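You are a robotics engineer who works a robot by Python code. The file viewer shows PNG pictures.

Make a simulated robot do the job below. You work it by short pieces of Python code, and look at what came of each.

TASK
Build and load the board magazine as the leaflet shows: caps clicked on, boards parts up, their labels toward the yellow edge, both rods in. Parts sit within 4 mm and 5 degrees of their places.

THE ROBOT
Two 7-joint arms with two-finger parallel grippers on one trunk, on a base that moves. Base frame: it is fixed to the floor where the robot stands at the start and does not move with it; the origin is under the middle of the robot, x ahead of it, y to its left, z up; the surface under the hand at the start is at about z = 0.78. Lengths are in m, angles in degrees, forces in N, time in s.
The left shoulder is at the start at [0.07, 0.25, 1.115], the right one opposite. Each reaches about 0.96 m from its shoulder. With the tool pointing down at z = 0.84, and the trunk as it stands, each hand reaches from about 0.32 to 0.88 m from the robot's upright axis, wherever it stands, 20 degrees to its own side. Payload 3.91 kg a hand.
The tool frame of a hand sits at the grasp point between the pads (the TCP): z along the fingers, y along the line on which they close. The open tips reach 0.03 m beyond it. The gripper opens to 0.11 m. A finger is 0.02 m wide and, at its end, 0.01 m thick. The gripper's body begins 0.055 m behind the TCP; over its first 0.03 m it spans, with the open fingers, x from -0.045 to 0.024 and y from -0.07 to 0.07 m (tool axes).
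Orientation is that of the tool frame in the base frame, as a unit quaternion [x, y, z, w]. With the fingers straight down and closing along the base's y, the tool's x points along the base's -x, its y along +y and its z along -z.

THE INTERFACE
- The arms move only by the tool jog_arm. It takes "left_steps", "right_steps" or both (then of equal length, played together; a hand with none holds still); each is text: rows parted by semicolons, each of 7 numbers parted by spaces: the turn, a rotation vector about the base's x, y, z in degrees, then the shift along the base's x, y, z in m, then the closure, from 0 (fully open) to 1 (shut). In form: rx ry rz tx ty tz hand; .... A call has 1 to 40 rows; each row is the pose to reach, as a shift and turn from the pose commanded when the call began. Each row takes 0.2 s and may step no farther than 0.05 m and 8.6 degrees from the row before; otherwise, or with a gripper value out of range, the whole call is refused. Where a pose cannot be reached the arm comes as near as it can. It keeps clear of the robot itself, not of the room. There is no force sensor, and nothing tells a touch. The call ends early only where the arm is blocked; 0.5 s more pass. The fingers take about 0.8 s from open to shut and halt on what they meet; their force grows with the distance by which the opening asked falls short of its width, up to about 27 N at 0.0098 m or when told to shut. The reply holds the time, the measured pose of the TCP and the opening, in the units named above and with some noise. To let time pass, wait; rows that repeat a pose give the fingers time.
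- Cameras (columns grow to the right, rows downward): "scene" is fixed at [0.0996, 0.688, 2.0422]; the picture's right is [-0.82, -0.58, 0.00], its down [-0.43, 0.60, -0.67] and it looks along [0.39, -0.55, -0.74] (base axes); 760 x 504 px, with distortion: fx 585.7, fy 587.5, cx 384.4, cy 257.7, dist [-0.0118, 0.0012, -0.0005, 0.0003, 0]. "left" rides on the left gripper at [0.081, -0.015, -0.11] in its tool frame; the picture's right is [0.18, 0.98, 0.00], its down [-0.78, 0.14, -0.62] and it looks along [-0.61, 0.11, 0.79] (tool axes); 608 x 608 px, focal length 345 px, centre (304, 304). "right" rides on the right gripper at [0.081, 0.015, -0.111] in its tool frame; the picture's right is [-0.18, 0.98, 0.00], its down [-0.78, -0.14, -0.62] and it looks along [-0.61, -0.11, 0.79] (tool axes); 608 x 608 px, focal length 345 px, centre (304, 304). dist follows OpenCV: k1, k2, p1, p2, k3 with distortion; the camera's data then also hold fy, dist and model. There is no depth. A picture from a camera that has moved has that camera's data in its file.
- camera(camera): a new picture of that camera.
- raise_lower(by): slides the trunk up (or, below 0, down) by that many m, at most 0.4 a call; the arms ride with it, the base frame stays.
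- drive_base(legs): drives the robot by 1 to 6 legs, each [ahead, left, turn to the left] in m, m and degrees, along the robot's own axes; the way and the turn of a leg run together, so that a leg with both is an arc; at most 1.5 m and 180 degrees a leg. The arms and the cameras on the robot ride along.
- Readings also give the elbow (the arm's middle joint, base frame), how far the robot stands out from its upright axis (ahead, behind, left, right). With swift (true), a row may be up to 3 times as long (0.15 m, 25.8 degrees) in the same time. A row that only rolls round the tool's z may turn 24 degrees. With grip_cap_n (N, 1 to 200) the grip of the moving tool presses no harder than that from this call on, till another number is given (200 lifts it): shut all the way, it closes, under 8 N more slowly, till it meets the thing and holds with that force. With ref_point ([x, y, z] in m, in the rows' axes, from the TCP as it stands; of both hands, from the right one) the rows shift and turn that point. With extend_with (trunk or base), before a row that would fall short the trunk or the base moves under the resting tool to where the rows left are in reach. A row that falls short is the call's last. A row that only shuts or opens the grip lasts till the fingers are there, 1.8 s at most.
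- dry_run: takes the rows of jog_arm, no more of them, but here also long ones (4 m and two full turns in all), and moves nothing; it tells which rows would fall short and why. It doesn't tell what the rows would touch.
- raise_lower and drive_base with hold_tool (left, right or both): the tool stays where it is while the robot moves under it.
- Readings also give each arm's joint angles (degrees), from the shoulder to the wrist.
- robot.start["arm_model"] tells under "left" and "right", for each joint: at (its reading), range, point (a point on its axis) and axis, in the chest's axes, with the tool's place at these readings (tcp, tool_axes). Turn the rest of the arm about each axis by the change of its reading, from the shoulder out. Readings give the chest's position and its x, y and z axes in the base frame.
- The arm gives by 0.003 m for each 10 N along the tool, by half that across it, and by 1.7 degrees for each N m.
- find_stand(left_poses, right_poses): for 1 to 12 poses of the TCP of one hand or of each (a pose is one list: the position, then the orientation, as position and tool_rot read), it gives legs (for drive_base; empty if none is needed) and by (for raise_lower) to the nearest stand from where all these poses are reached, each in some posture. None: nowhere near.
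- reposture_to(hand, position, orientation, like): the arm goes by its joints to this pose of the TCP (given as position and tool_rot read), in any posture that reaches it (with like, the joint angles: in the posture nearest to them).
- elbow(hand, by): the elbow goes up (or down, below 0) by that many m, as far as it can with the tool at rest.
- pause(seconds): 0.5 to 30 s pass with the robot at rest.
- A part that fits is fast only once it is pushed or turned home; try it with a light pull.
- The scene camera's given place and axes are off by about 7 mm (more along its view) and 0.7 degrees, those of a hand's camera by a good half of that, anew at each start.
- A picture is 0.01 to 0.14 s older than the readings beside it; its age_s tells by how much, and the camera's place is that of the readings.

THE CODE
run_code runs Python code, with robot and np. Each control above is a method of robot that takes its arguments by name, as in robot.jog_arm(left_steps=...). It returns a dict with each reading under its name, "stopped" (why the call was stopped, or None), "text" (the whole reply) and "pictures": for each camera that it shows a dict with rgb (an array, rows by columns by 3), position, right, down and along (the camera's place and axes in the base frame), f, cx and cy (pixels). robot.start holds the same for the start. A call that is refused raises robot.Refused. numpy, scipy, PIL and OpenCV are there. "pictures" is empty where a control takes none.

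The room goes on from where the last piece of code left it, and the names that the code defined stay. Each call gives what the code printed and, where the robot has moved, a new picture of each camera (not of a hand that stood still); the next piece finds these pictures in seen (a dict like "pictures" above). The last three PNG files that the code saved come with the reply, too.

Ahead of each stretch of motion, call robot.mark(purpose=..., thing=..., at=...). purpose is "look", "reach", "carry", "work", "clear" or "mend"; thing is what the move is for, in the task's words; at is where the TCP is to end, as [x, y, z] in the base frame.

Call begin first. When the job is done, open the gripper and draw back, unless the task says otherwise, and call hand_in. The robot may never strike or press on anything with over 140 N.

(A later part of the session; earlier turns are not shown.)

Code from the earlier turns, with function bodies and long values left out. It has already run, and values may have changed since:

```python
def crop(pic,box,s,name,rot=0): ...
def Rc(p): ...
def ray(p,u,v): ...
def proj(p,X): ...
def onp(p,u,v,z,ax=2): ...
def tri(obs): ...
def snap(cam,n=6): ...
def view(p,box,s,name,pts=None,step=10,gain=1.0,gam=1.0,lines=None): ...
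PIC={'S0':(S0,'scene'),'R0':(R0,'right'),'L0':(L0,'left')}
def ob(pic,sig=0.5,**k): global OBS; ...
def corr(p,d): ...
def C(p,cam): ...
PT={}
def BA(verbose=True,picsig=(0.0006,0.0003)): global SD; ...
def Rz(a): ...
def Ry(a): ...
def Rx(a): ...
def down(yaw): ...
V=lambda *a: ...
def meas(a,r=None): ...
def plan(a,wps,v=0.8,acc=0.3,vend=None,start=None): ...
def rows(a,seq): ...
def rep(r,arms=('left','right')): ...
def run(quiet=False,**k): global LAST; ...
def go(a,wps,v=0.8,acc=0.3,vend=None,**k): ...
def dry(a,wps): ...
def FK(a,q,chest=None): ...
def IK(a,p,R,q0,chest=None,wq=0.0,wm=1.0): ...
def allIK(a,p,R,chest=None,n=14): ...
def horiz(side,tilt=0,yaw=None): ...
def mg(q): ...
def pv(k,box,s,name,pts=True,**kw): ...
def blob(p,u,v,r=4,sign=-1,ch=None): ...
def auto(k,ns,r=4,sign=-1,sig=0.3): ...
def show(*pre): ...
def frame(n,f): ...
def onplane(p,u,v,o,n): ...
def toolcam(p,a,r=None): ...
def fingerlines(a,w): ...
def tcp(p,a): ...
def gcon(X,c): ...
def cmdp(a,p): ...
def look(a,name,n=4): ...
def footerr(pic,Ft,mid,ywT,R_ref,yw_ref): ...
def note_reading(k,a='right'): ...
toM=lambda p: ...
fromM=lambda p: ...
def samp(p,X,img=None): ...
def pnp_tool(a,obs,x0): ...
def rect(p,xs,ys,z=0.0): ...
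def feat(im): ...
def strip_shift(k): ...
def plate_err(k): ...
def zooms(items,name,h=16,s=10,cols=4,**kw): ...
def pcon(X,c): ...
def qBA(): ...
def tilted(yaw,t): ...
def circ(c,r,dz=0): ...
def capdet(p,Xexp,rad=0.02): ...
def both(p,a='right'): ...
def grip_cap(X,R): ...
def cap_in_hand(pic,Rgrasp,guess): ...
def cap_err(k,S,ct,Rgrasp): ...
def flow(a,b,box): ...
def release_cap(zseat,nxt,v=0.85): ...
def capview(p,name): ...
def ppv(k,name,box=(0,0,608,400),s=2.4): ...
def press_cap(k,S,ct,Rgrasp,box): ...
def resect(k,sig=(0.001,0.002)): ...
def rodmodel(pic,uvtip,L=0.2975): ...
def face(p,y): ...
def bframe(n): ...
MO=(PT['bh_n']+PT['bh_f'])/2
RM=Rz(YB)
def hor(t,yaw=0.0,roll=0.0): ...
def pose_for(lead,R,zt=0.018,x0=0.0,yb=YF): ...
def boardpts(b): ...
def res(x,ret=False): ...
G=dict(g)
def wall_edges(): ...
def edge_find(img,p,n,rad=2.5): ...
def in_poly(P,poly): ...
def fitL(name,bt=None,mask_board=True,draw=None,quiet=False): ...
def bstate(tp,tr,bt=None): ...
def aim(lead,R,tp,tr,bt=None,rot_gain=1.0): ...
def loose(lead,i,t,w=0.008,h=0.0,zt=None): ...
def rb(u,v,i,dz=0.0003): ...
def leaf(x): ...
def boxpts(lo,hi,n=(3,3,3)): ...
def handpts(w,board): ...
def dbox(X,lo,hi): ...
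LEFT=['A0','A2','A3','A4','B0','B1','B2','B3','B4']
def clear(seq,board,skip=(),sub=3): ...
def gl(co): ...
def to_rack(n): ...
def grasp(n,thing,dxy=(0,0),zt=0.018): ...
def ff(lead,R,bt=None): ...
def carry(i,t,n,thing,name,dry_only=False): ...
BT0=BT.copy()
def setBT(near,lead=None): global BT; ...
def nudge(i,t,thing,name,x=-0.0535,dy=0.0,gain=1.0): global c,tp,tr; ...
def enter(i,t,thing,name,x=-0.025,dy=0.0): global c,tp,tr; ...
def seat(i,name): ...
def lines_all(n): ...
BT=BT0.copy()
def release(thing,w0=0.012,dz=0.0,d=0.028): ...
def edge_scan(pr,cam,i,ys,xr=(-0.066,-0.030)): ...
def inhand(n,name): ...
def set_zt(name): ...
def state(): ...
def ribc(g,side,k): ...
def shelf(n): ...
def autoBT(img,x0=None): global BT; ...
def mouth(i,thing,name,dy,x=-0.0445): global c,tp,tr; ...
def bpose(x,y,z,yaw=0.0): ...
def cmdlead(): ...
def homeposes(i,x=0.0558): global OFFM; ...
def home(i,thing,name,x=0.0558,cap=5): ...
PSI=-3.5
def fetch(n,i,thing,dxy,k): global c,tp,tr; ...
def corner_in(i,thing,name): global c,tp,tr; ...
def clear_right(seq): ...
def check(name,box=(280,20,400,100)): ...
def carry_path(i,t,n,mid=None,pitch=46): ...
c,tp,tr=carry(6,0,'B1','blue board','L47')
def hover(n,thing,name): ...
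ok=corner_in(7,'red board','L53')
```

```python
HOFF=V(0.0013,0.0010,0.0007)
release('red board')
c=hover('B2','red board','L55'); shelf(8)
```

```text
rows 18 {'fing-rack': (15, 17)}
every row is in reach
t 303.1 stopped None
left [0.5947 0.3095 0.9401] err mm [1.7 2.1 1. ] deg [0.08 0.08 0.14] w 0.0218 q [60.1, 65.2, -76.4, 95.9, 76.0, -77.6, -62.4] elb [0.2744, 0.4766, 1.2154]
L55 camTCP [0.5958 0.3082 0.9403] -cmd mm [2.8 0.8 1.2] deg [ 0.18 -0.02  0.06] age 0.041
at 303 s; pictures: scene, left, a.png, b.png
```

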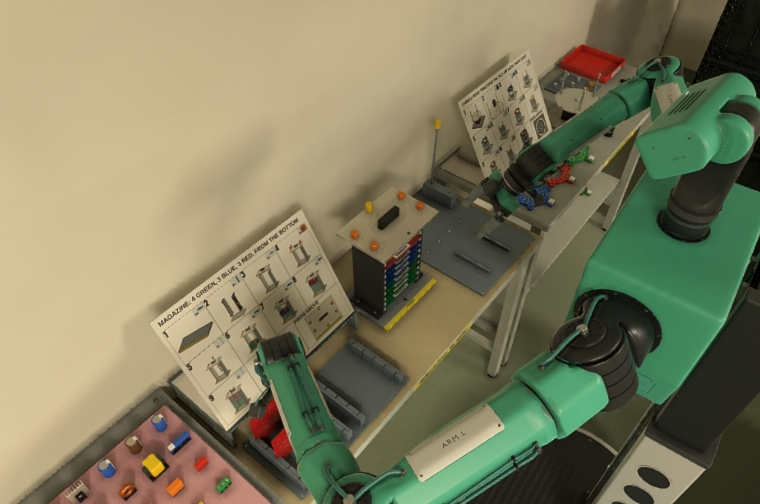

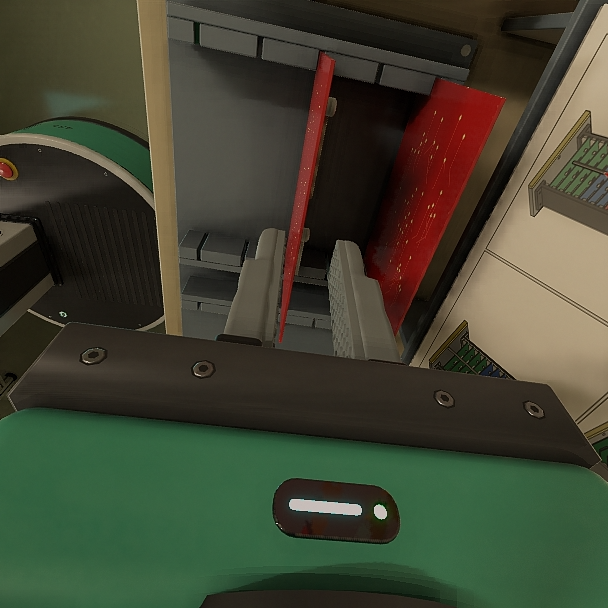

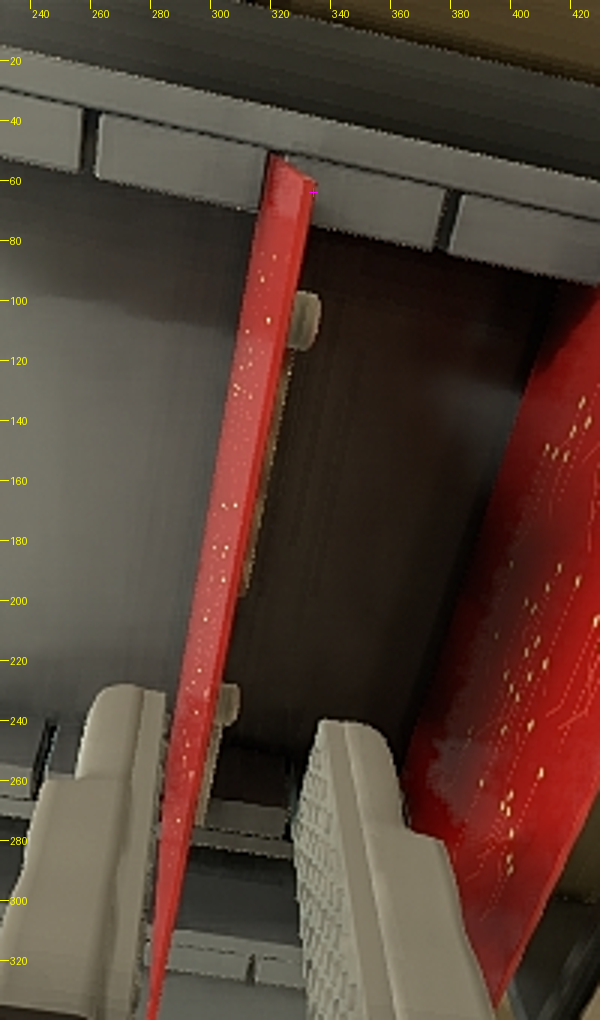

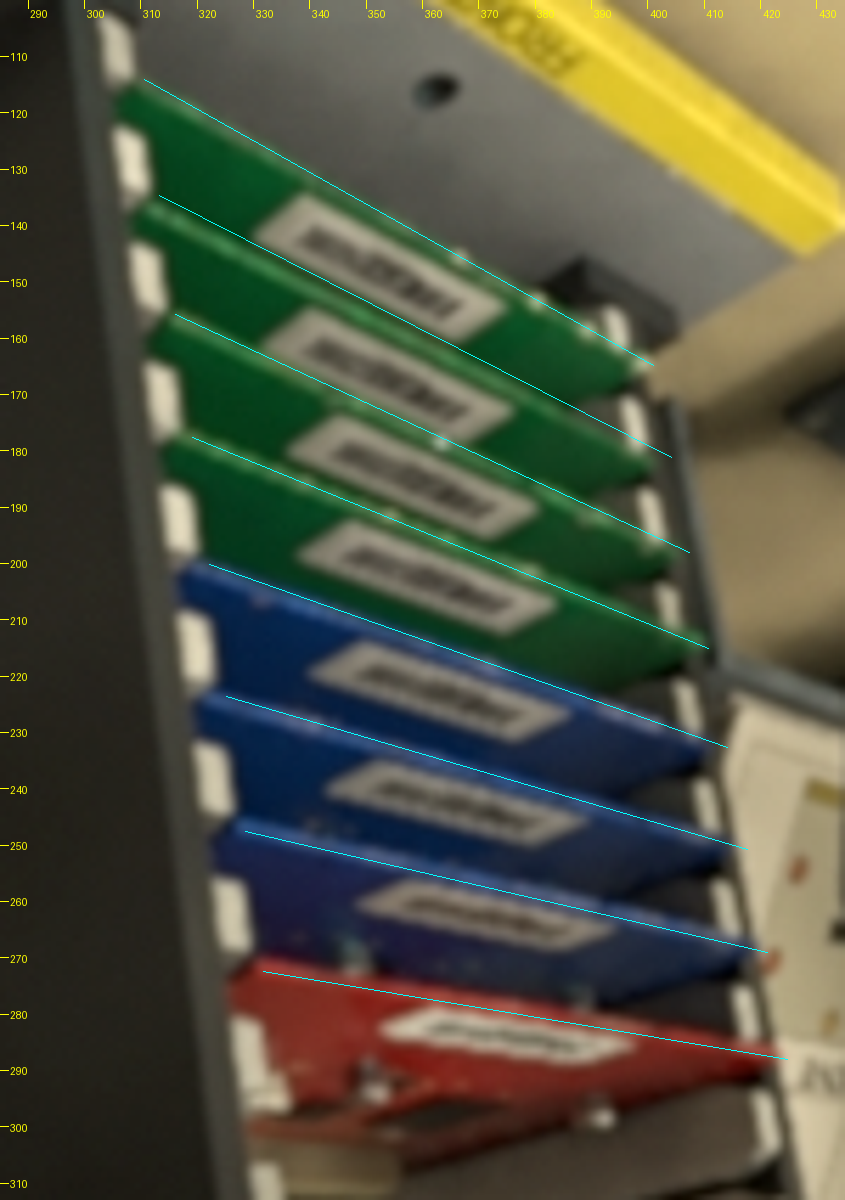

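```python
fetch('B2',8,'red board',(-0.0016,0.0),56)
```

```text
t 304.9 stopped None
left [0.5924 0.3072 0.9128] err mm [ 1.  -0.2  0.7] deg [0.09 0.4  0.06] w 0.0006 q [57.7, 64.0, -77.1, 94.3, 74.8, -75.0, -62.6] elb [0.2755, 0.4714, 1.2077]
L56 camTCP [0.5919 0.3075 0.9122] -cmd mm [0.5 0.  0. ] deg [ 0.05  0.33 -0.13] age 0.016
x0 guess 0.6
BT [ 1.4 -0.9 17.3] [ 0.72 -0.03  0.06] n 28 med 0.09 [[355.3, 62.6], [328.4, 49.9]] score 0.47
zt 17.2
every row is in reach
rows 23 {'board-table': (12, 0), 'board-wallL': (7, 22), 'board-wallR': (16, 22)}
t 310.7 stopped None
left [ 0.5004 -0.1501  0.9995] err mm [ 1.2 -0.9  0.3] deg [ 0.   -0.19 -0.01] w 0.0005 q [44.6, 19.6, -101.5, 116.4, -50.3, -95.5, 2.3] elb [0.3758, 0.2373, 1.03]
L57 camTCP [ 0.4999 -0.1522  0.9985] -cmd mm [ 0.8 -2.9 -0.7] deg [ 0.02 -0.11 -0.03] age 0.025
L57 n 142 med res 0.15 e [-0.14 -0.12 -0.04] [ 1.1 -1.4 -1. ] tcp-cmd(M) mm [ 0.9 -1.3 -0.2] deg [ 0.07 -0.02 -0.19]
lead mid [-60.3  -2.8 204.5] left-right dx,dz [9.4 0.1]
label mid [-170.     4.3  204.3] left-right dx,dz [9.4 0.1]
(array([-61.2,  -1. , 204.7]), np.float64(-3.5))
at 311 s; pictures: scene, left, c.png, a.png, b.png
```

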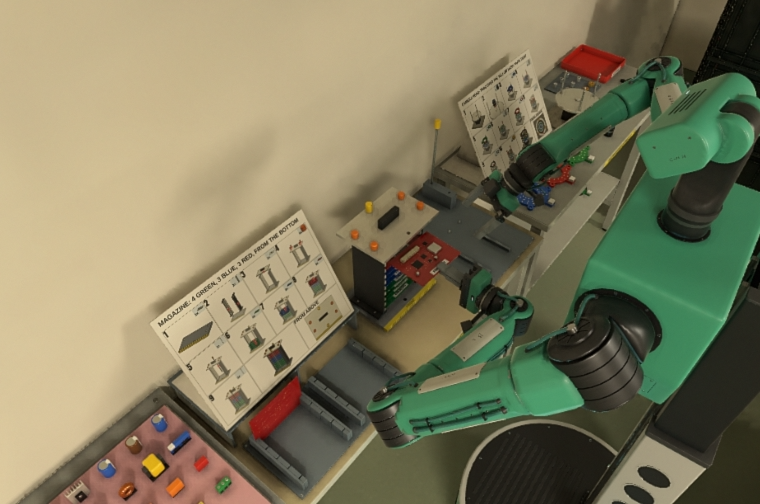

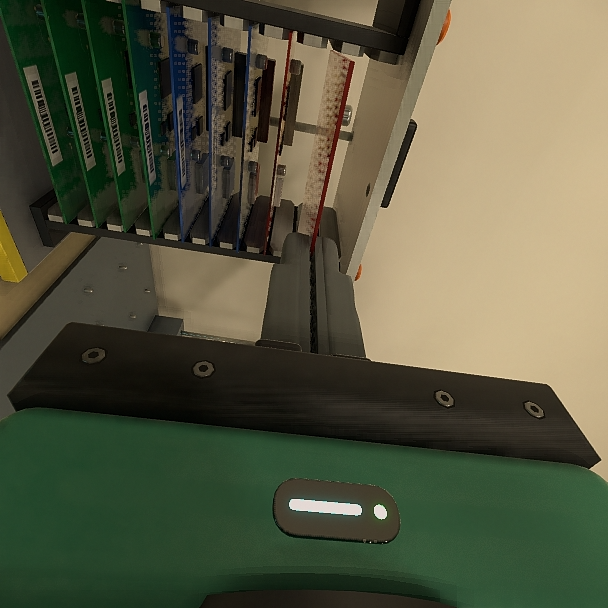

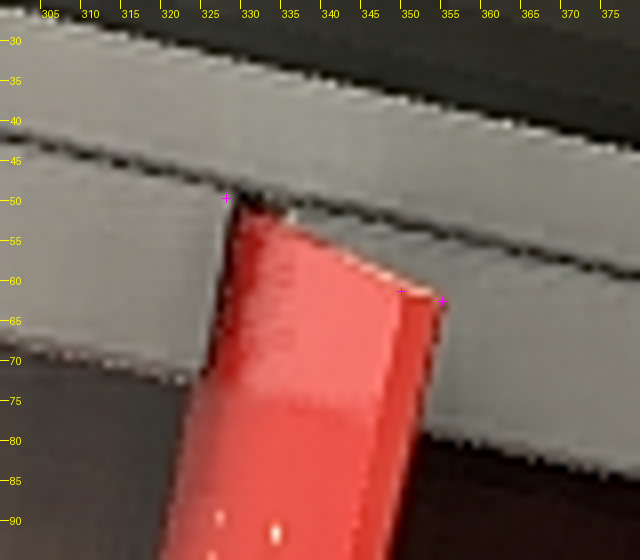

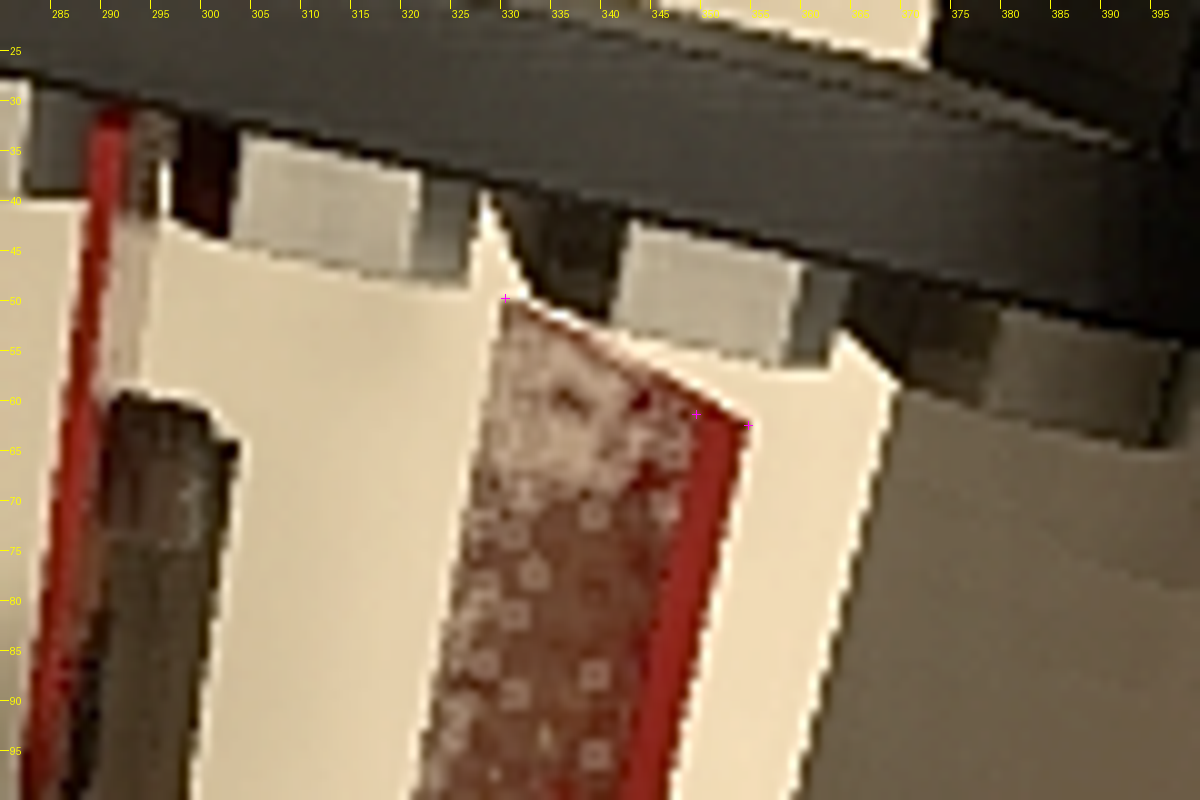

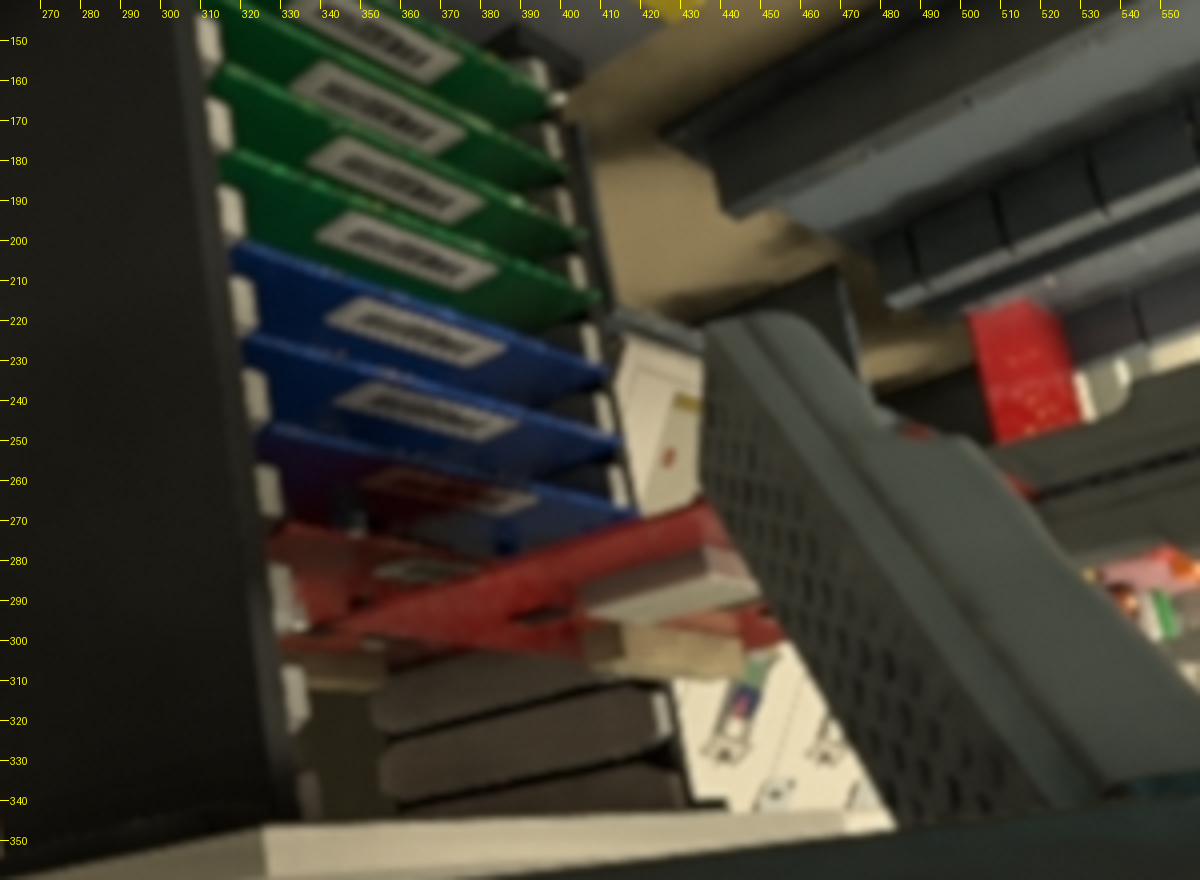

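```python
setBT((355.0,62.2),(330.4,49.8)); bstate(tp,tr)
ok=corner_in(8,'red board','L58'); print(ok)
if ok: home(8,'red board','L59')
```

```text
BT [ 1.5 -1.  17.1] [0.01 0.08 0.06]
lead mid [-60.3  -2.7 204.4] left-right dx,dz [9.4 0.2]
label mid [-170.     4.4  204.2] left-right dx,dz [9.4 0.2]
t 312.2 stopped None
left [ 0.5214 -0.151   0.999 ] err mm [ 1.1 -1.   0.1] deg [ 0.11 -0.01 -0.32] w 0.0005 q [45.9, 19.5, -100.4, 114.4, -48.4, -94.0, 3.2] elb [0.3824, 0.2352, 1.0357]
L58 camTCP [ 0.5199 -0.1525  0.9986] -cmd mm [-0.4 -2.5 -0.3] deg [ 0.25 -0.06 -0.36] age 0.015
L58 n 142 med res 0.15 e [-0.14 -0.11 -0.15] [ 0.7 -1.1 -0.4] tcp-cmd(M) mm [-0.  -1.6 -0.1] deg [ 0.21  0.1  -0.53]
lead mid [-40.1  -1.5 204.1] left-right dx,dz [8.2 0.4]
label mid [-149.8    4.7  204.1] left-right dx,dz [8.2 0.4]
True
t 314.6 stopped None
left [ 0.6166 -0.1625  0.9994] err mm [-0.2 -0.6 -0.1] deg [ 0.    0.34 -0.22] w 0.0005 q [50.0, 16.6, -94.3, 102.3, -41.5, -86.3, 6.1] elb [0.405, 0.2148, 1.0524]
L59 camTCP [ 0.6169 -0.1639  0.9992] -cmd mm [ 0.1 -2.  -0.3] deg [ 0.05  0.38 -0.18] age 0.026
L59 n 61 med res 0.26 e [-0.23 -0.13 -0.01] [ 0.2 -0.6 -0.5] tcp-cmd(M) mm [-0.1 -1.6 -0.5] deg [ 0.1   0.45 -0.43]
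lead mid [ 57.   -0.9 203.5] left-right dx,dz [0.3 0.1]
label mid [-52.9  -0.7 204.2] left-right dx,dz [0.3 0.1]
at 315 s; pictures: scene, left, c.png, a.png, b.png
```

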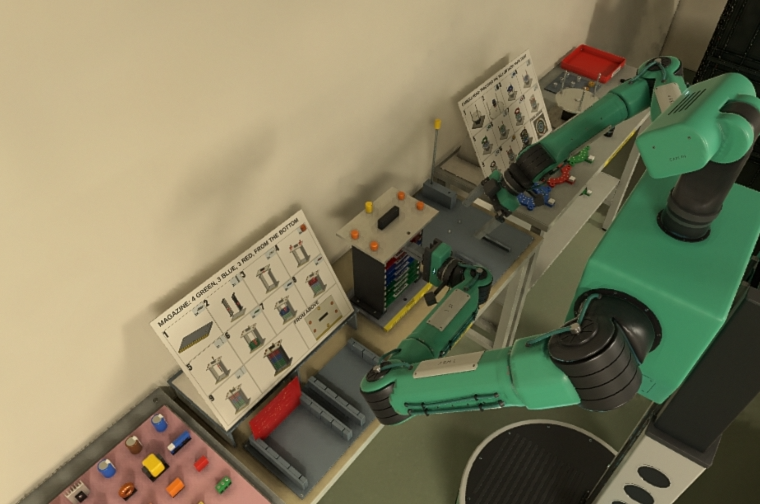

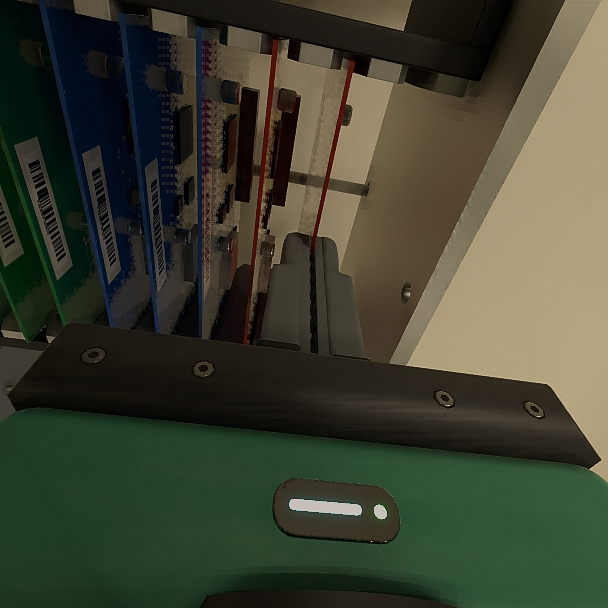

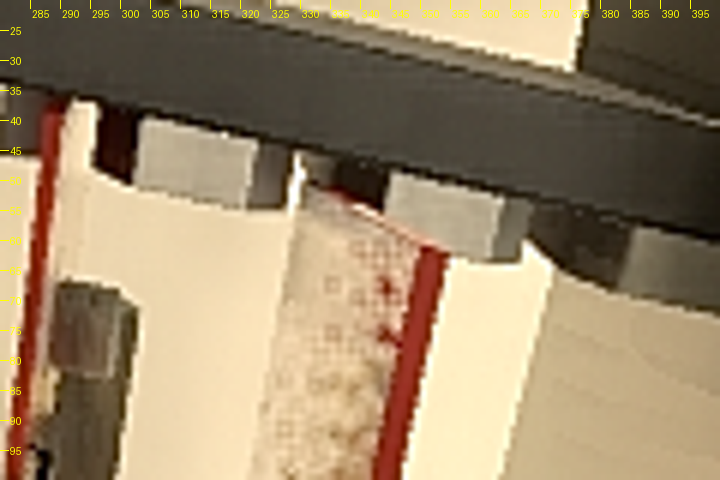

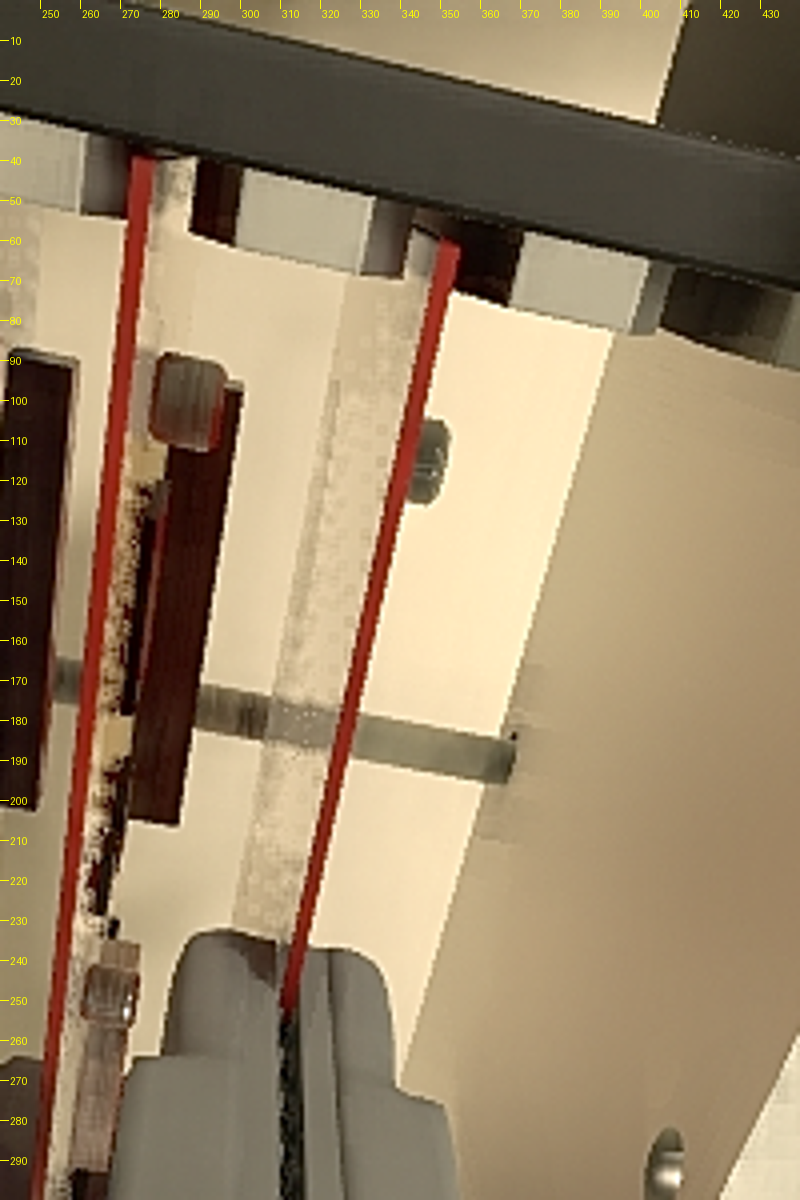

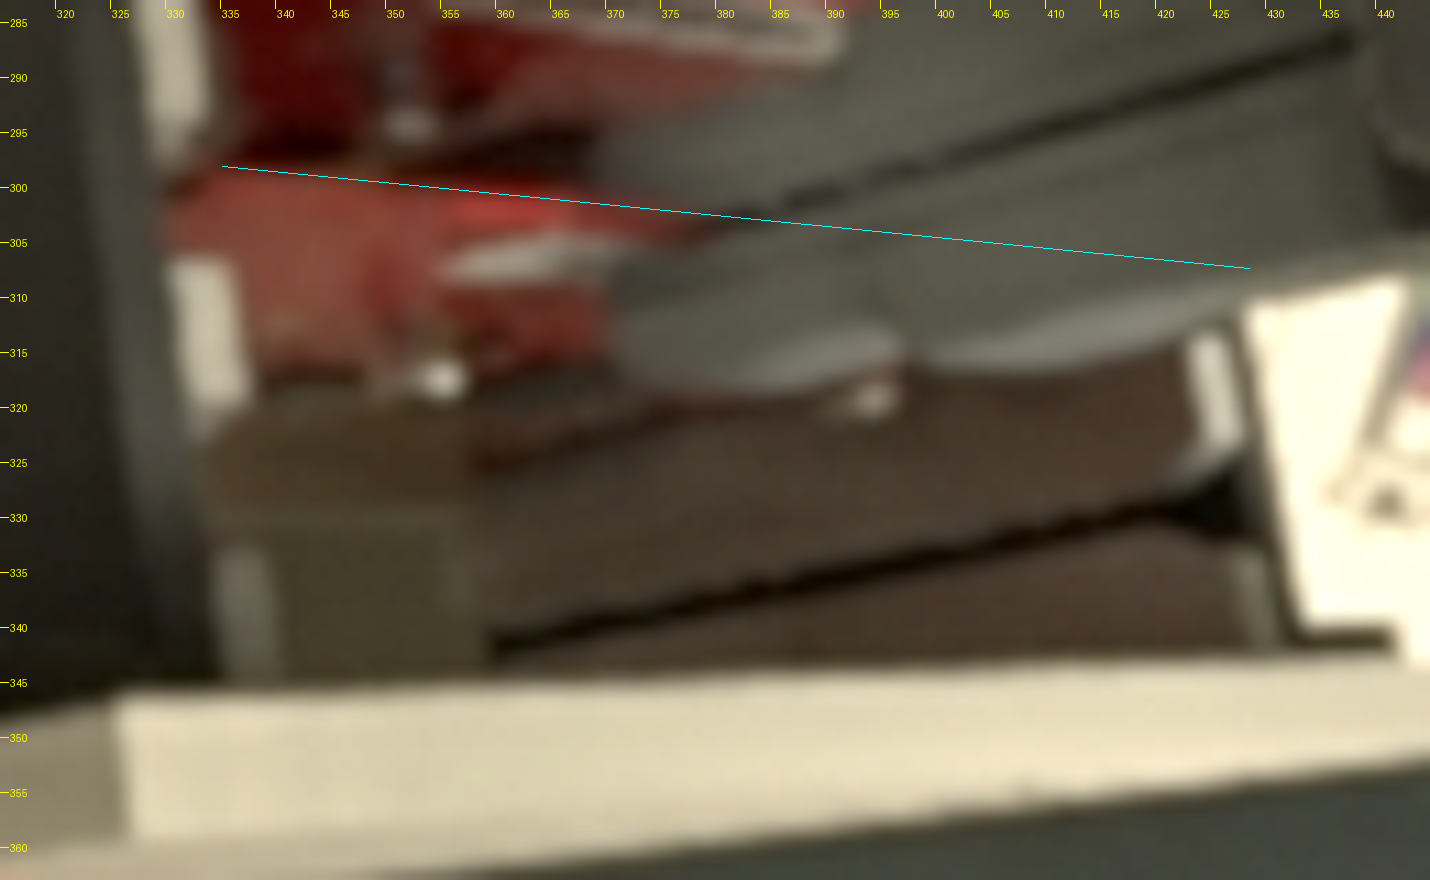

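```python
c59,_,_=fitL('L59',quiet=True)
view(c59,(340,150,540,380),5,'c.png',step=10,gain=1.3,gam=0.9)
for uv in [(500,115),(450,228),(400,340),(521,130),(470,235),(420,338)]: print(uv,(toM(onplane(c59,*uv,fromM([-0.0745,0,0]),RM.apply([1,0,0])))*1e3).round(1))
for zz in (0.245,0.246,0.247): print(zz,(toM(onp(c59,406.3,292.5,MO[2]+zz))*1e3).round(1))
HOFF=V(0.0008,0.0012,0.0005)
release('red board')
c=hover('B4','red board','L60'); shelf(9)
```

```text
(500, 115) [-74.5  68.9 243.9]
(450, 228) [-74.5  35.7 244.9]
(400, 340) [-74.5 -15.6 246.3]
(521, 130) [-74.5  66.5 251.5]
(470, 235) [-74.5  34.5 252.5]
(420, 338) [-74.5 -12.9 254. ]
0.245 [-64.3   1.6 245. ]
0.246 [-62.1   0.2 246. ]
0.247 [-60.   -1.2 247. ]
rows 19 {'fing-top': (25, 0), 'fing-rack': (15, 18)}
every row is in reach
t 320.8 stopped None
left [0.6607 0.301  0.94  ] err mm [-0.1 -2.2  0.8] deg [0.  0.  0.3] w 0.0216 q [62.7, 56.5, -75.2, 83.3, 76.1, -80.0, -67.0] elb [0.3242, 0.4433, 1.1991]
L60 camTCP [0.6616 0.3008 0.938 ] -cmd mm [ 0.8 -2.4 -1.2] deg [0.01 0.14 0.06] age 0.036
at 321 s; pictures: scene, left, c.png, a.png, b.png
```

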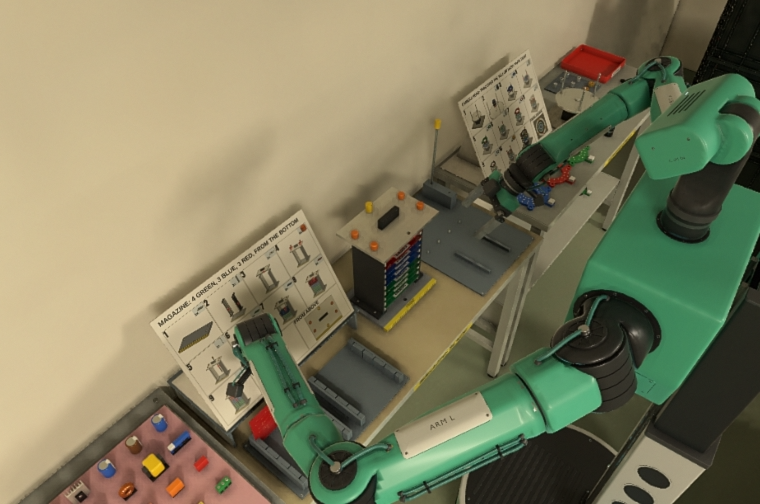

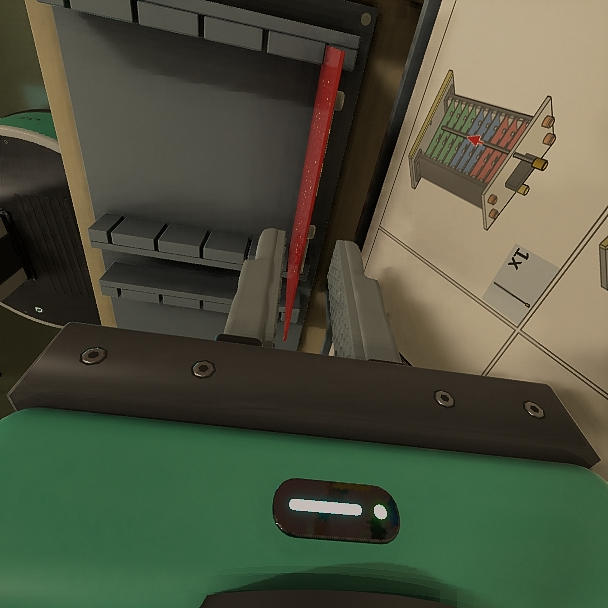

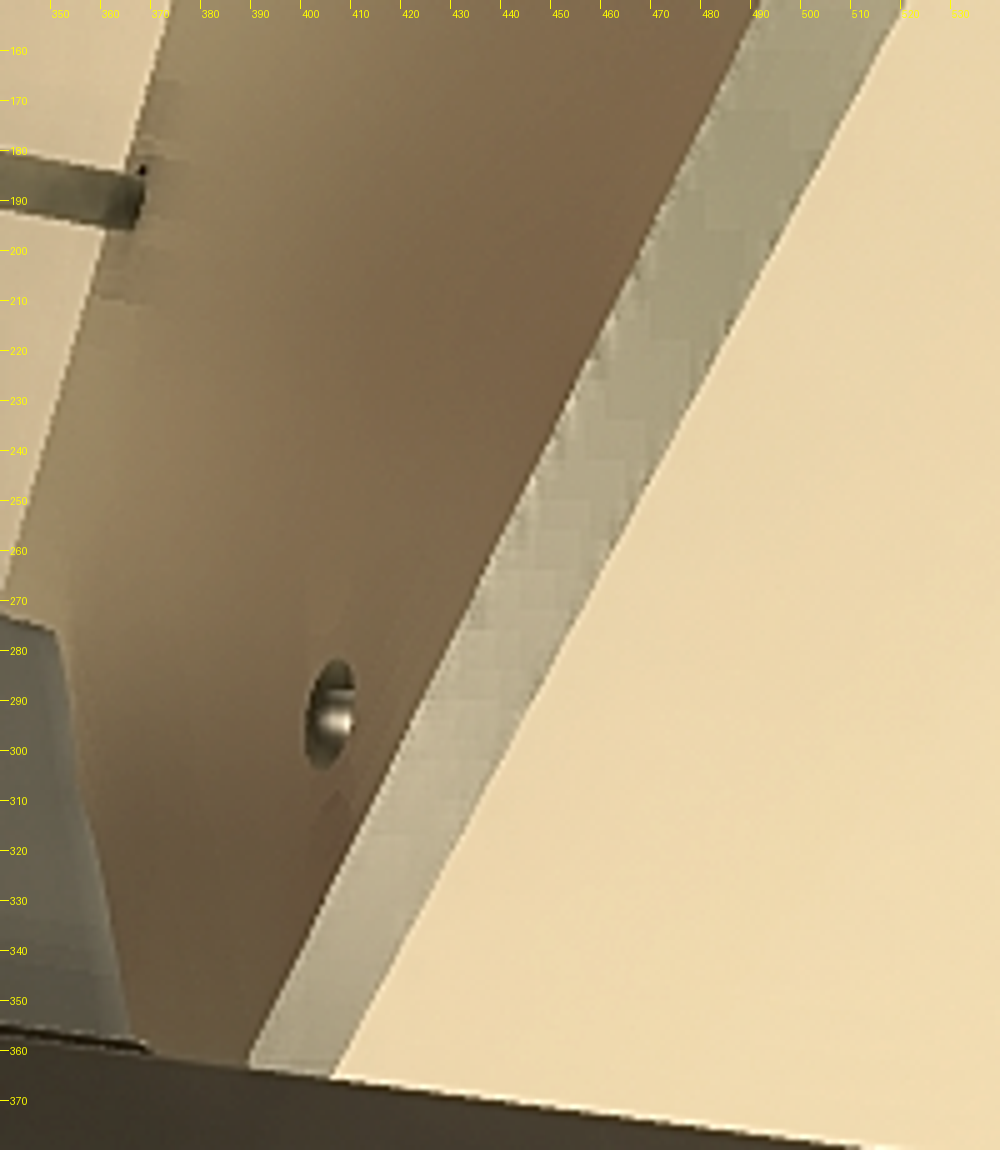

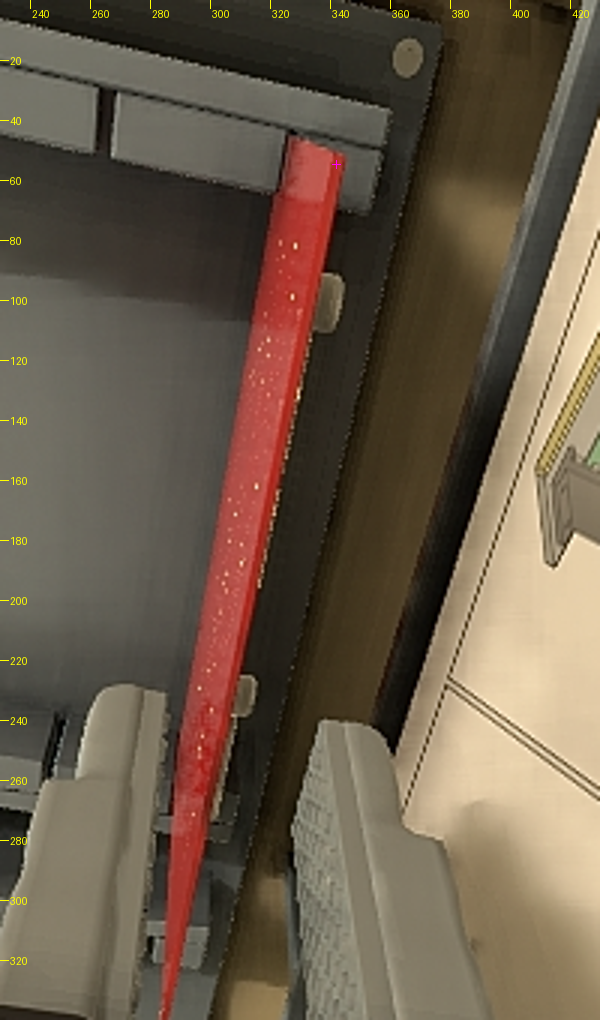

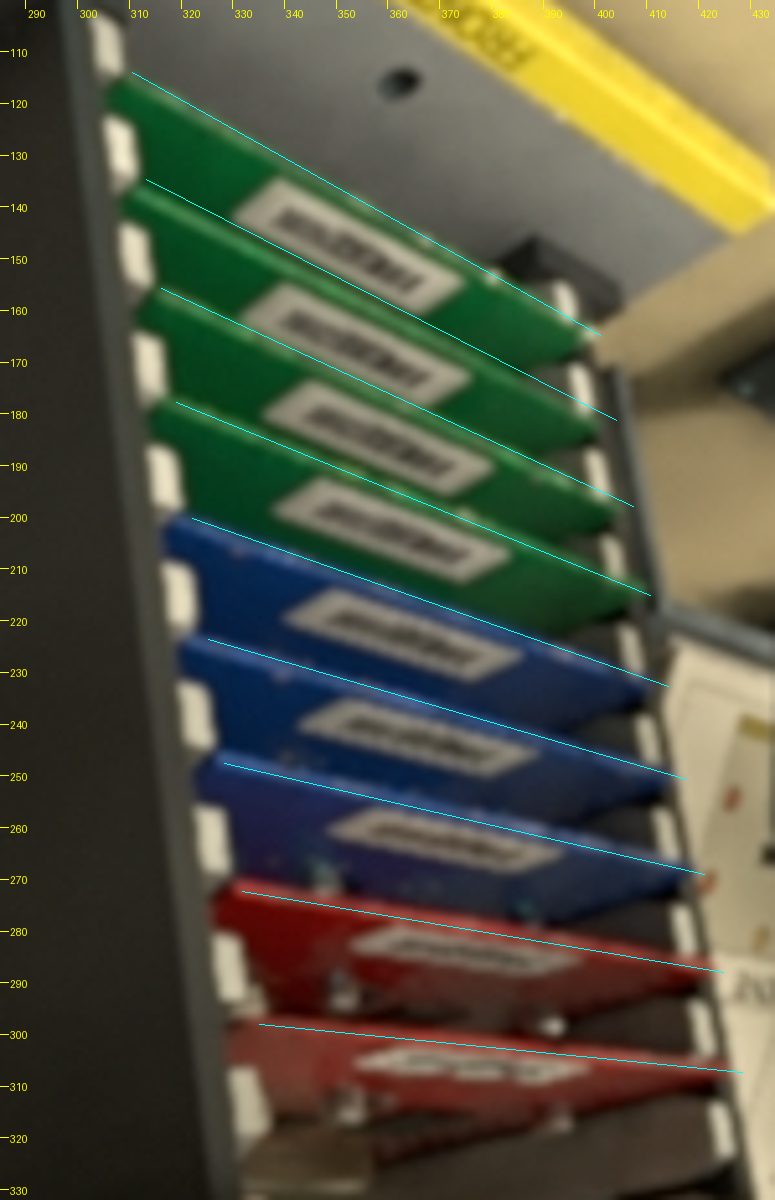

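```python
BT0[2]=0.021
grasp('B4','red board',(0.0,0.0018),zt=0.0217); inhand('B4','L61'); set_zt('L61')
seq=plan('left',carry_path(9,0,'B4'),v=0.75,acc=0.3,vend=0.15); print(robot.dry_run(left_steps=rows('left',seq))['text']); clear(seq,True); print(clear_right(seq))
for q in seq[-8:]: print((toM(q[0]+q[1].apply(boardpts(BT)(0,1,0)))*1e3).round(1))
```

```text
t 322.1 stopped None
left [0.6598 0.3052 0.9163] err mm [-1.   0.2  0.4] deg [0.01 0.32 0.3 ] w 0.0006 q [60.9, 55.8, -75.5, 81.4, 75.6, -78.1, -67.9] elb [0.3223, 0.4421, 1.1908]
L61 camTCP [0.6605 0.3036 0.916 ] -cmd mm [-0.2 -1.5  0.2] deg [-0.05  0.27  0.11] age 0.026
x0 guess 0.2
BT [ 0.4 -0.9 20.8] [ 0.58 -0.2   0.06] n 28 med 0.1 [[352.9, 65.8], [327.9, 52.7]] score 0.41
zt 20.9
every row is in reach
rows 24 {'board-table': (16, 0), 'board-top': (18, 22), 'board-wallL': (10, 23), 'board-wallR': (20, 23)}
(np.float64(0.05215366509870435), 21)
[-104.1   89.4  175.8]
[-104.6   65.8  189.8]
[-106.7   42.2  204.3]
[-108.8   20.1  217.8]
[-98.5   1.8 226. ]
[-79.1  -0.4 226.7]
[-66.6  -0.5 226.7]
[-61.2  -0.6 226.7]
at 322 s; pictures: scene, left, c.png
```

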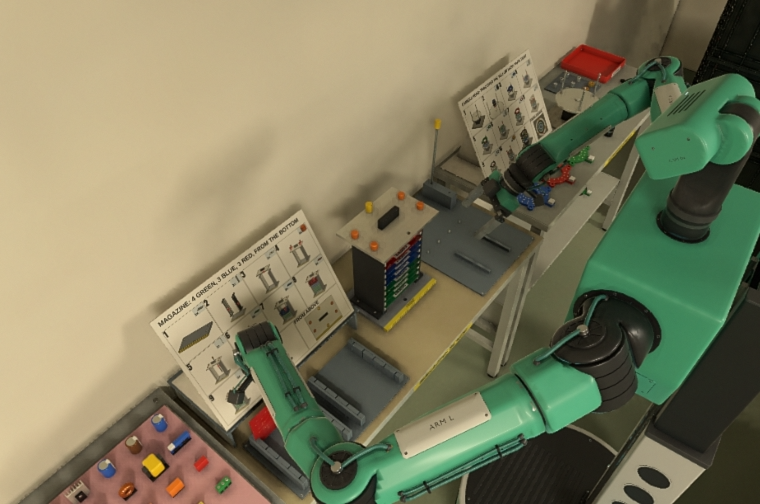

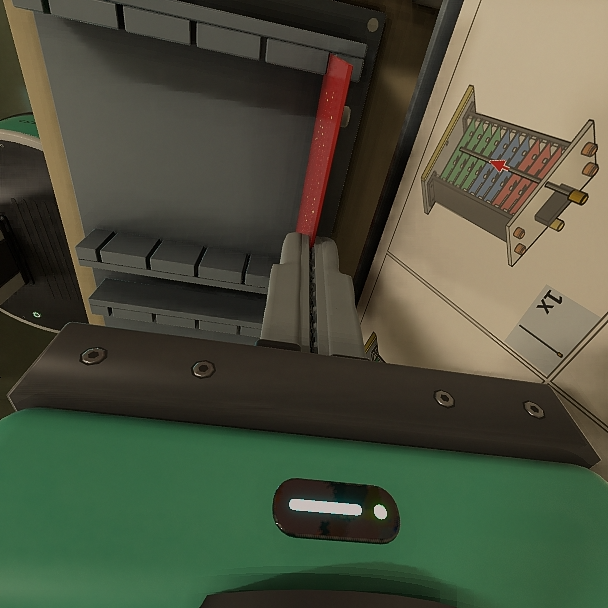

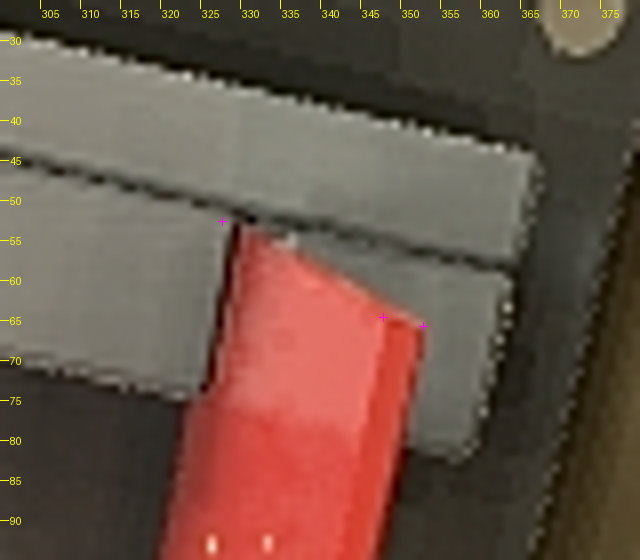

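```python
c,tp,tr=carry(9,0,'B4','red board','L62'); print(cmdlead())
pr=snap('right',3); view(pr,(260,160,560,380),4,'b.png',step=10)
```

```text
rows 24 {'board-table': (16, 0), 'board-top': (18, 22), 'board-wallL': (10, 23), 'board-wallR': (20, 23)}
t 328.1 stopped None
left [ 0.4977 -0.1487  1.0213] err mm [ 2.1 -0.9  0.1] deg [-0.04  0.1  -0.08] w 0.0005 q [42.8, 20.2, -97.8, 119.7, -50.6, -94.6, -2.3] elb [0.3666, 0.2389, 1.0201]
L62 camTCP [ 0.4956 -0.1489  1.0206] -cmd mm [-0.  -1.1 -0.5] deg [ 0.09  0.18 -0.09] age 0.035
L62 n 145 med res 0.16 e [-0.15 -0.06 -0.07] [ 0.5 -0.3  0.8] tcp-cmd(M) mm [ 0.6 -1.7 -0.1] deg [ 0.06  0.25 -0.26]
lead mid [-60.6  -3.3 226. ] left-right dx,dz [9.6 0. ]
label mid [-170.3    3.9  226.3] left-right dx,dz [9.6 0. ]
(array([-61.2,  -1. , 226.7]), np.float64(-3.5))
at 328 s; pictures: scene, left, a.png, b.png
```

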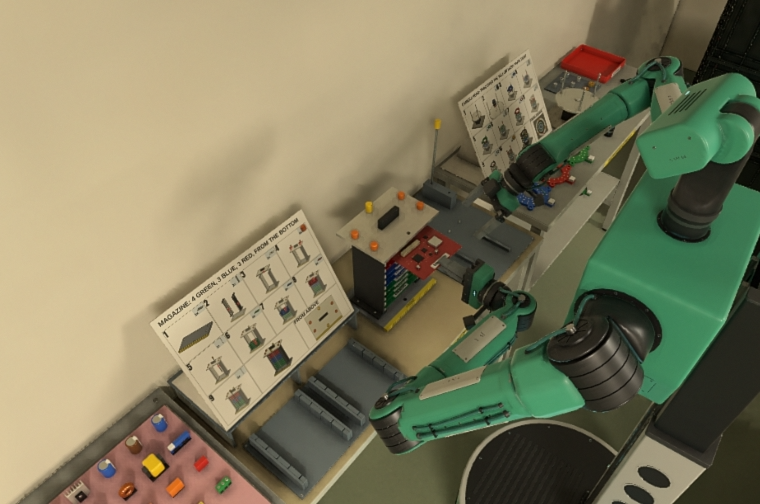

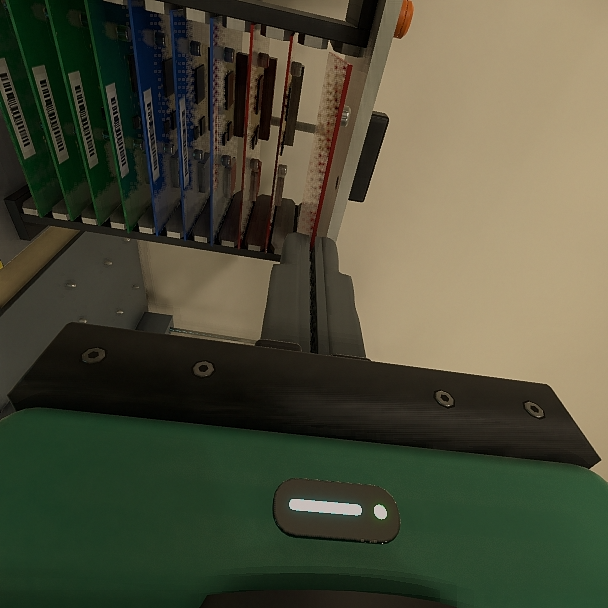

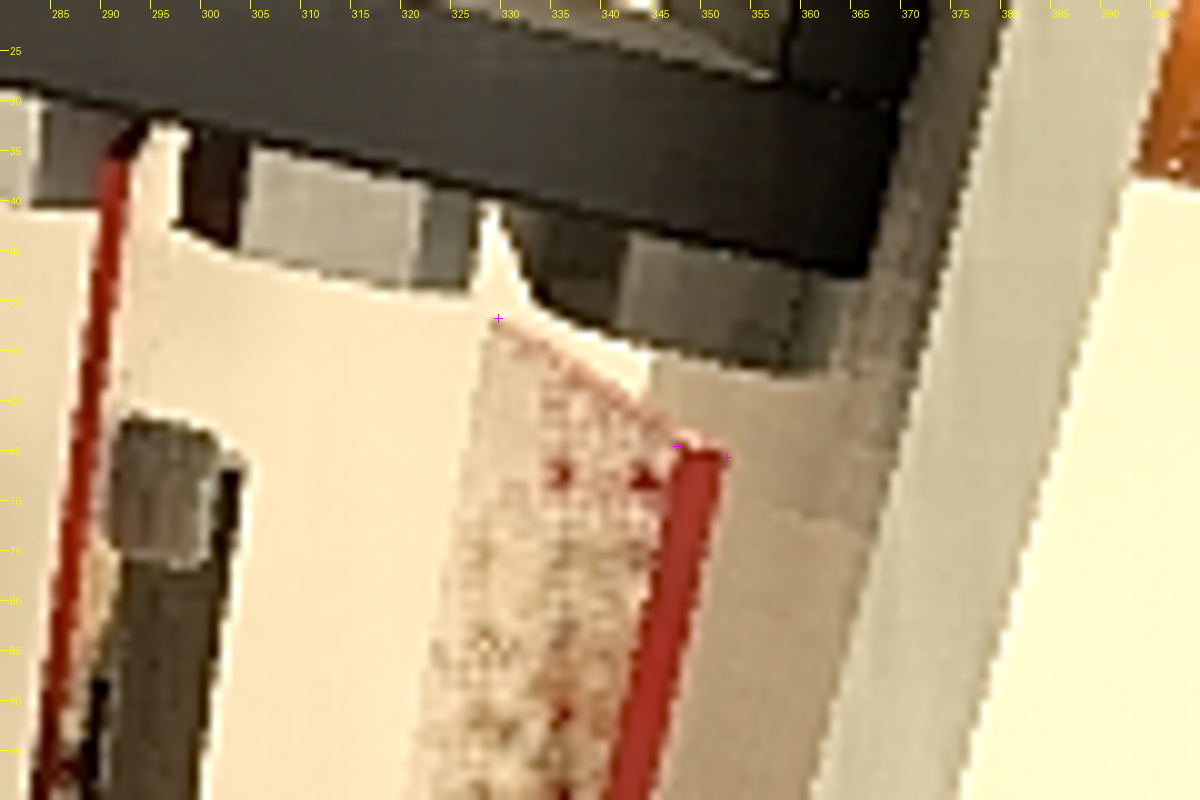

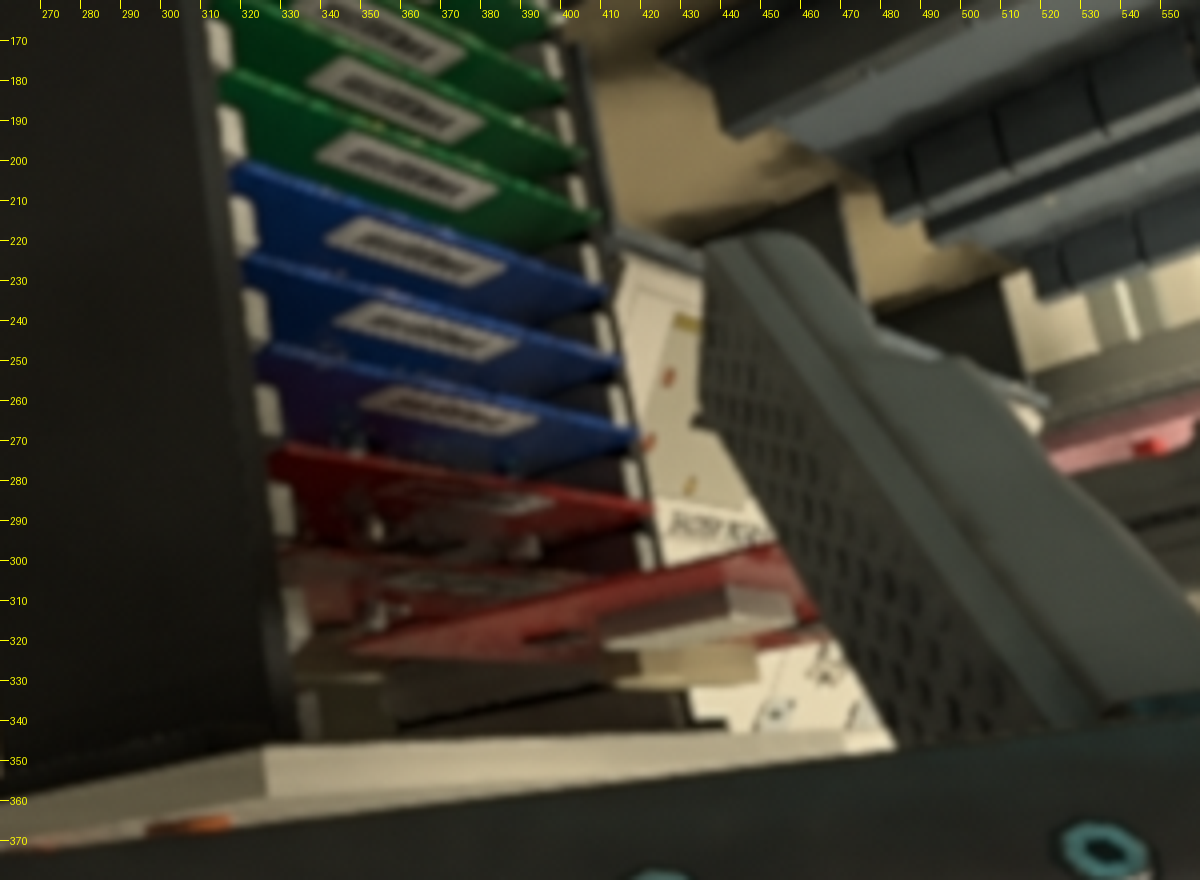

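```python
def corner_in(i,thing,name,dy=0.0):
    global c,tp,tr
    L,sk=state(); cl,_=cmdlead(); ez=L[2]-cl[2]/1e3; ex=np.clip(L[0]-cl[0]/1e3,-0.001,0.001)*0.5
    z=G['z0']+0.022*i-0.6*ez
    W_=[bpose(-0.0515-ex,-0.0007+dy*0.6,z,PSI),bpose(-0.0480-ex,0.0016+dy,z,PSI),bpose(-0.0400,0.0013+dy,z,-2.7)]
    robot.mark(purpose='carry',thing=thing,at=homeposes(i)[1][0].tolist())
    seq=plan('left',[(*W_[0],0.0,0.001),(*W_[1],0.0,0.001),(*W_[2],0.0,0)],v=0.085,acc=0.1)
    run(left=seq); look('left',name); c,tp,tr=fitL(name); bstate(tp,tr); L,sk=state()
    view(c,(280,20,400,100),6,'c.png',step=5,gain=1.6,gam=0.8)
    return L[0]>-0.0428 and sk<0.0088
setBT((352.7,65.6),(329.5,51.6)); bstate(tp,tr)
HOFF=V(0.0006,0.0012,0.0004)
ok=corner_in(9,'red board','L63',dy=0.001); print(ok)
if ok: home(9,'red board','L64')
```

```text
BT [ 0.5 -1.1 20.8] [0.04 0.12 0.05]
lead mid [-60.6  -3.2 225.9] left-right dx,dz [9.5 0.1]
label mid [-170.3    4.   226.2] left-right dx,dz [9.5 0.1]
t 329.7 stopped None
left [ 0.5182 -0.1474  1.0213] err mm [1.4 0.1 0.1] deg [ 0.06  0.31 -0.11] w 0.0005 q [44.2, 20.3, -96.5, 117.8, -48.4, -93.3, -1.3] elb [0.3731, 0.2401, 1.0285]
L63 camTCP [ 0.5178 -0.1489  1.0203] -cmd mm [ 1.  -1.3 -0.9] deg [ 0.28  0.35 -0.15] age 0.042
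L63 n 150 med res 0.17 e [-0.16 -0.03 -0.1 ] [ 0.2 -0.3 -0.4] tcp-cmd(M) mm [ 0.7 -1.  -0.8] deg [ 0.2   0.43 -0.31]
lead mid [-39.3   0.6 224.9] left-right dx,dz [7.7 0.3]
label mid [-149.     6.4  225.5] left-right dx,dz [7.7 0.3]
True
t 332.0 stopped None
left [ 0.6129 -0.1604  1.0212] err mm [ 0.4 -0.  -0.1] deg [0.22 0.13 0.05] w 0.0006 q [48.6, 17.1, -90.7, 105.6, -41.9, -86.2, 1.6] elb [0.3996, 0.2212, 1.0485]
L64 camTCP [ 0.6119 -0.1613  1.0221] -cmd mm [-0.6 -1.   0.9] deg [0.3  0.17 0.09] age 0.036
L64 n 56 med res 0.26 e [-0.26 -0.03 -0.05] [-0.2  0.   0.2] tcp-cmd(M) mm [-0.8 -1.7  0.7] deg [ 0.27  0.2  -0.18]
lead mid [ 55.6  -0.2 227. ] left-right dx,dz [-0.3  0.6]
label mid [-54.3  -0.4 227.2] left-right dx,dz [-0.3  0.6]
at 332 s; pictures: scene, left, c.png, a.png, b.png
```

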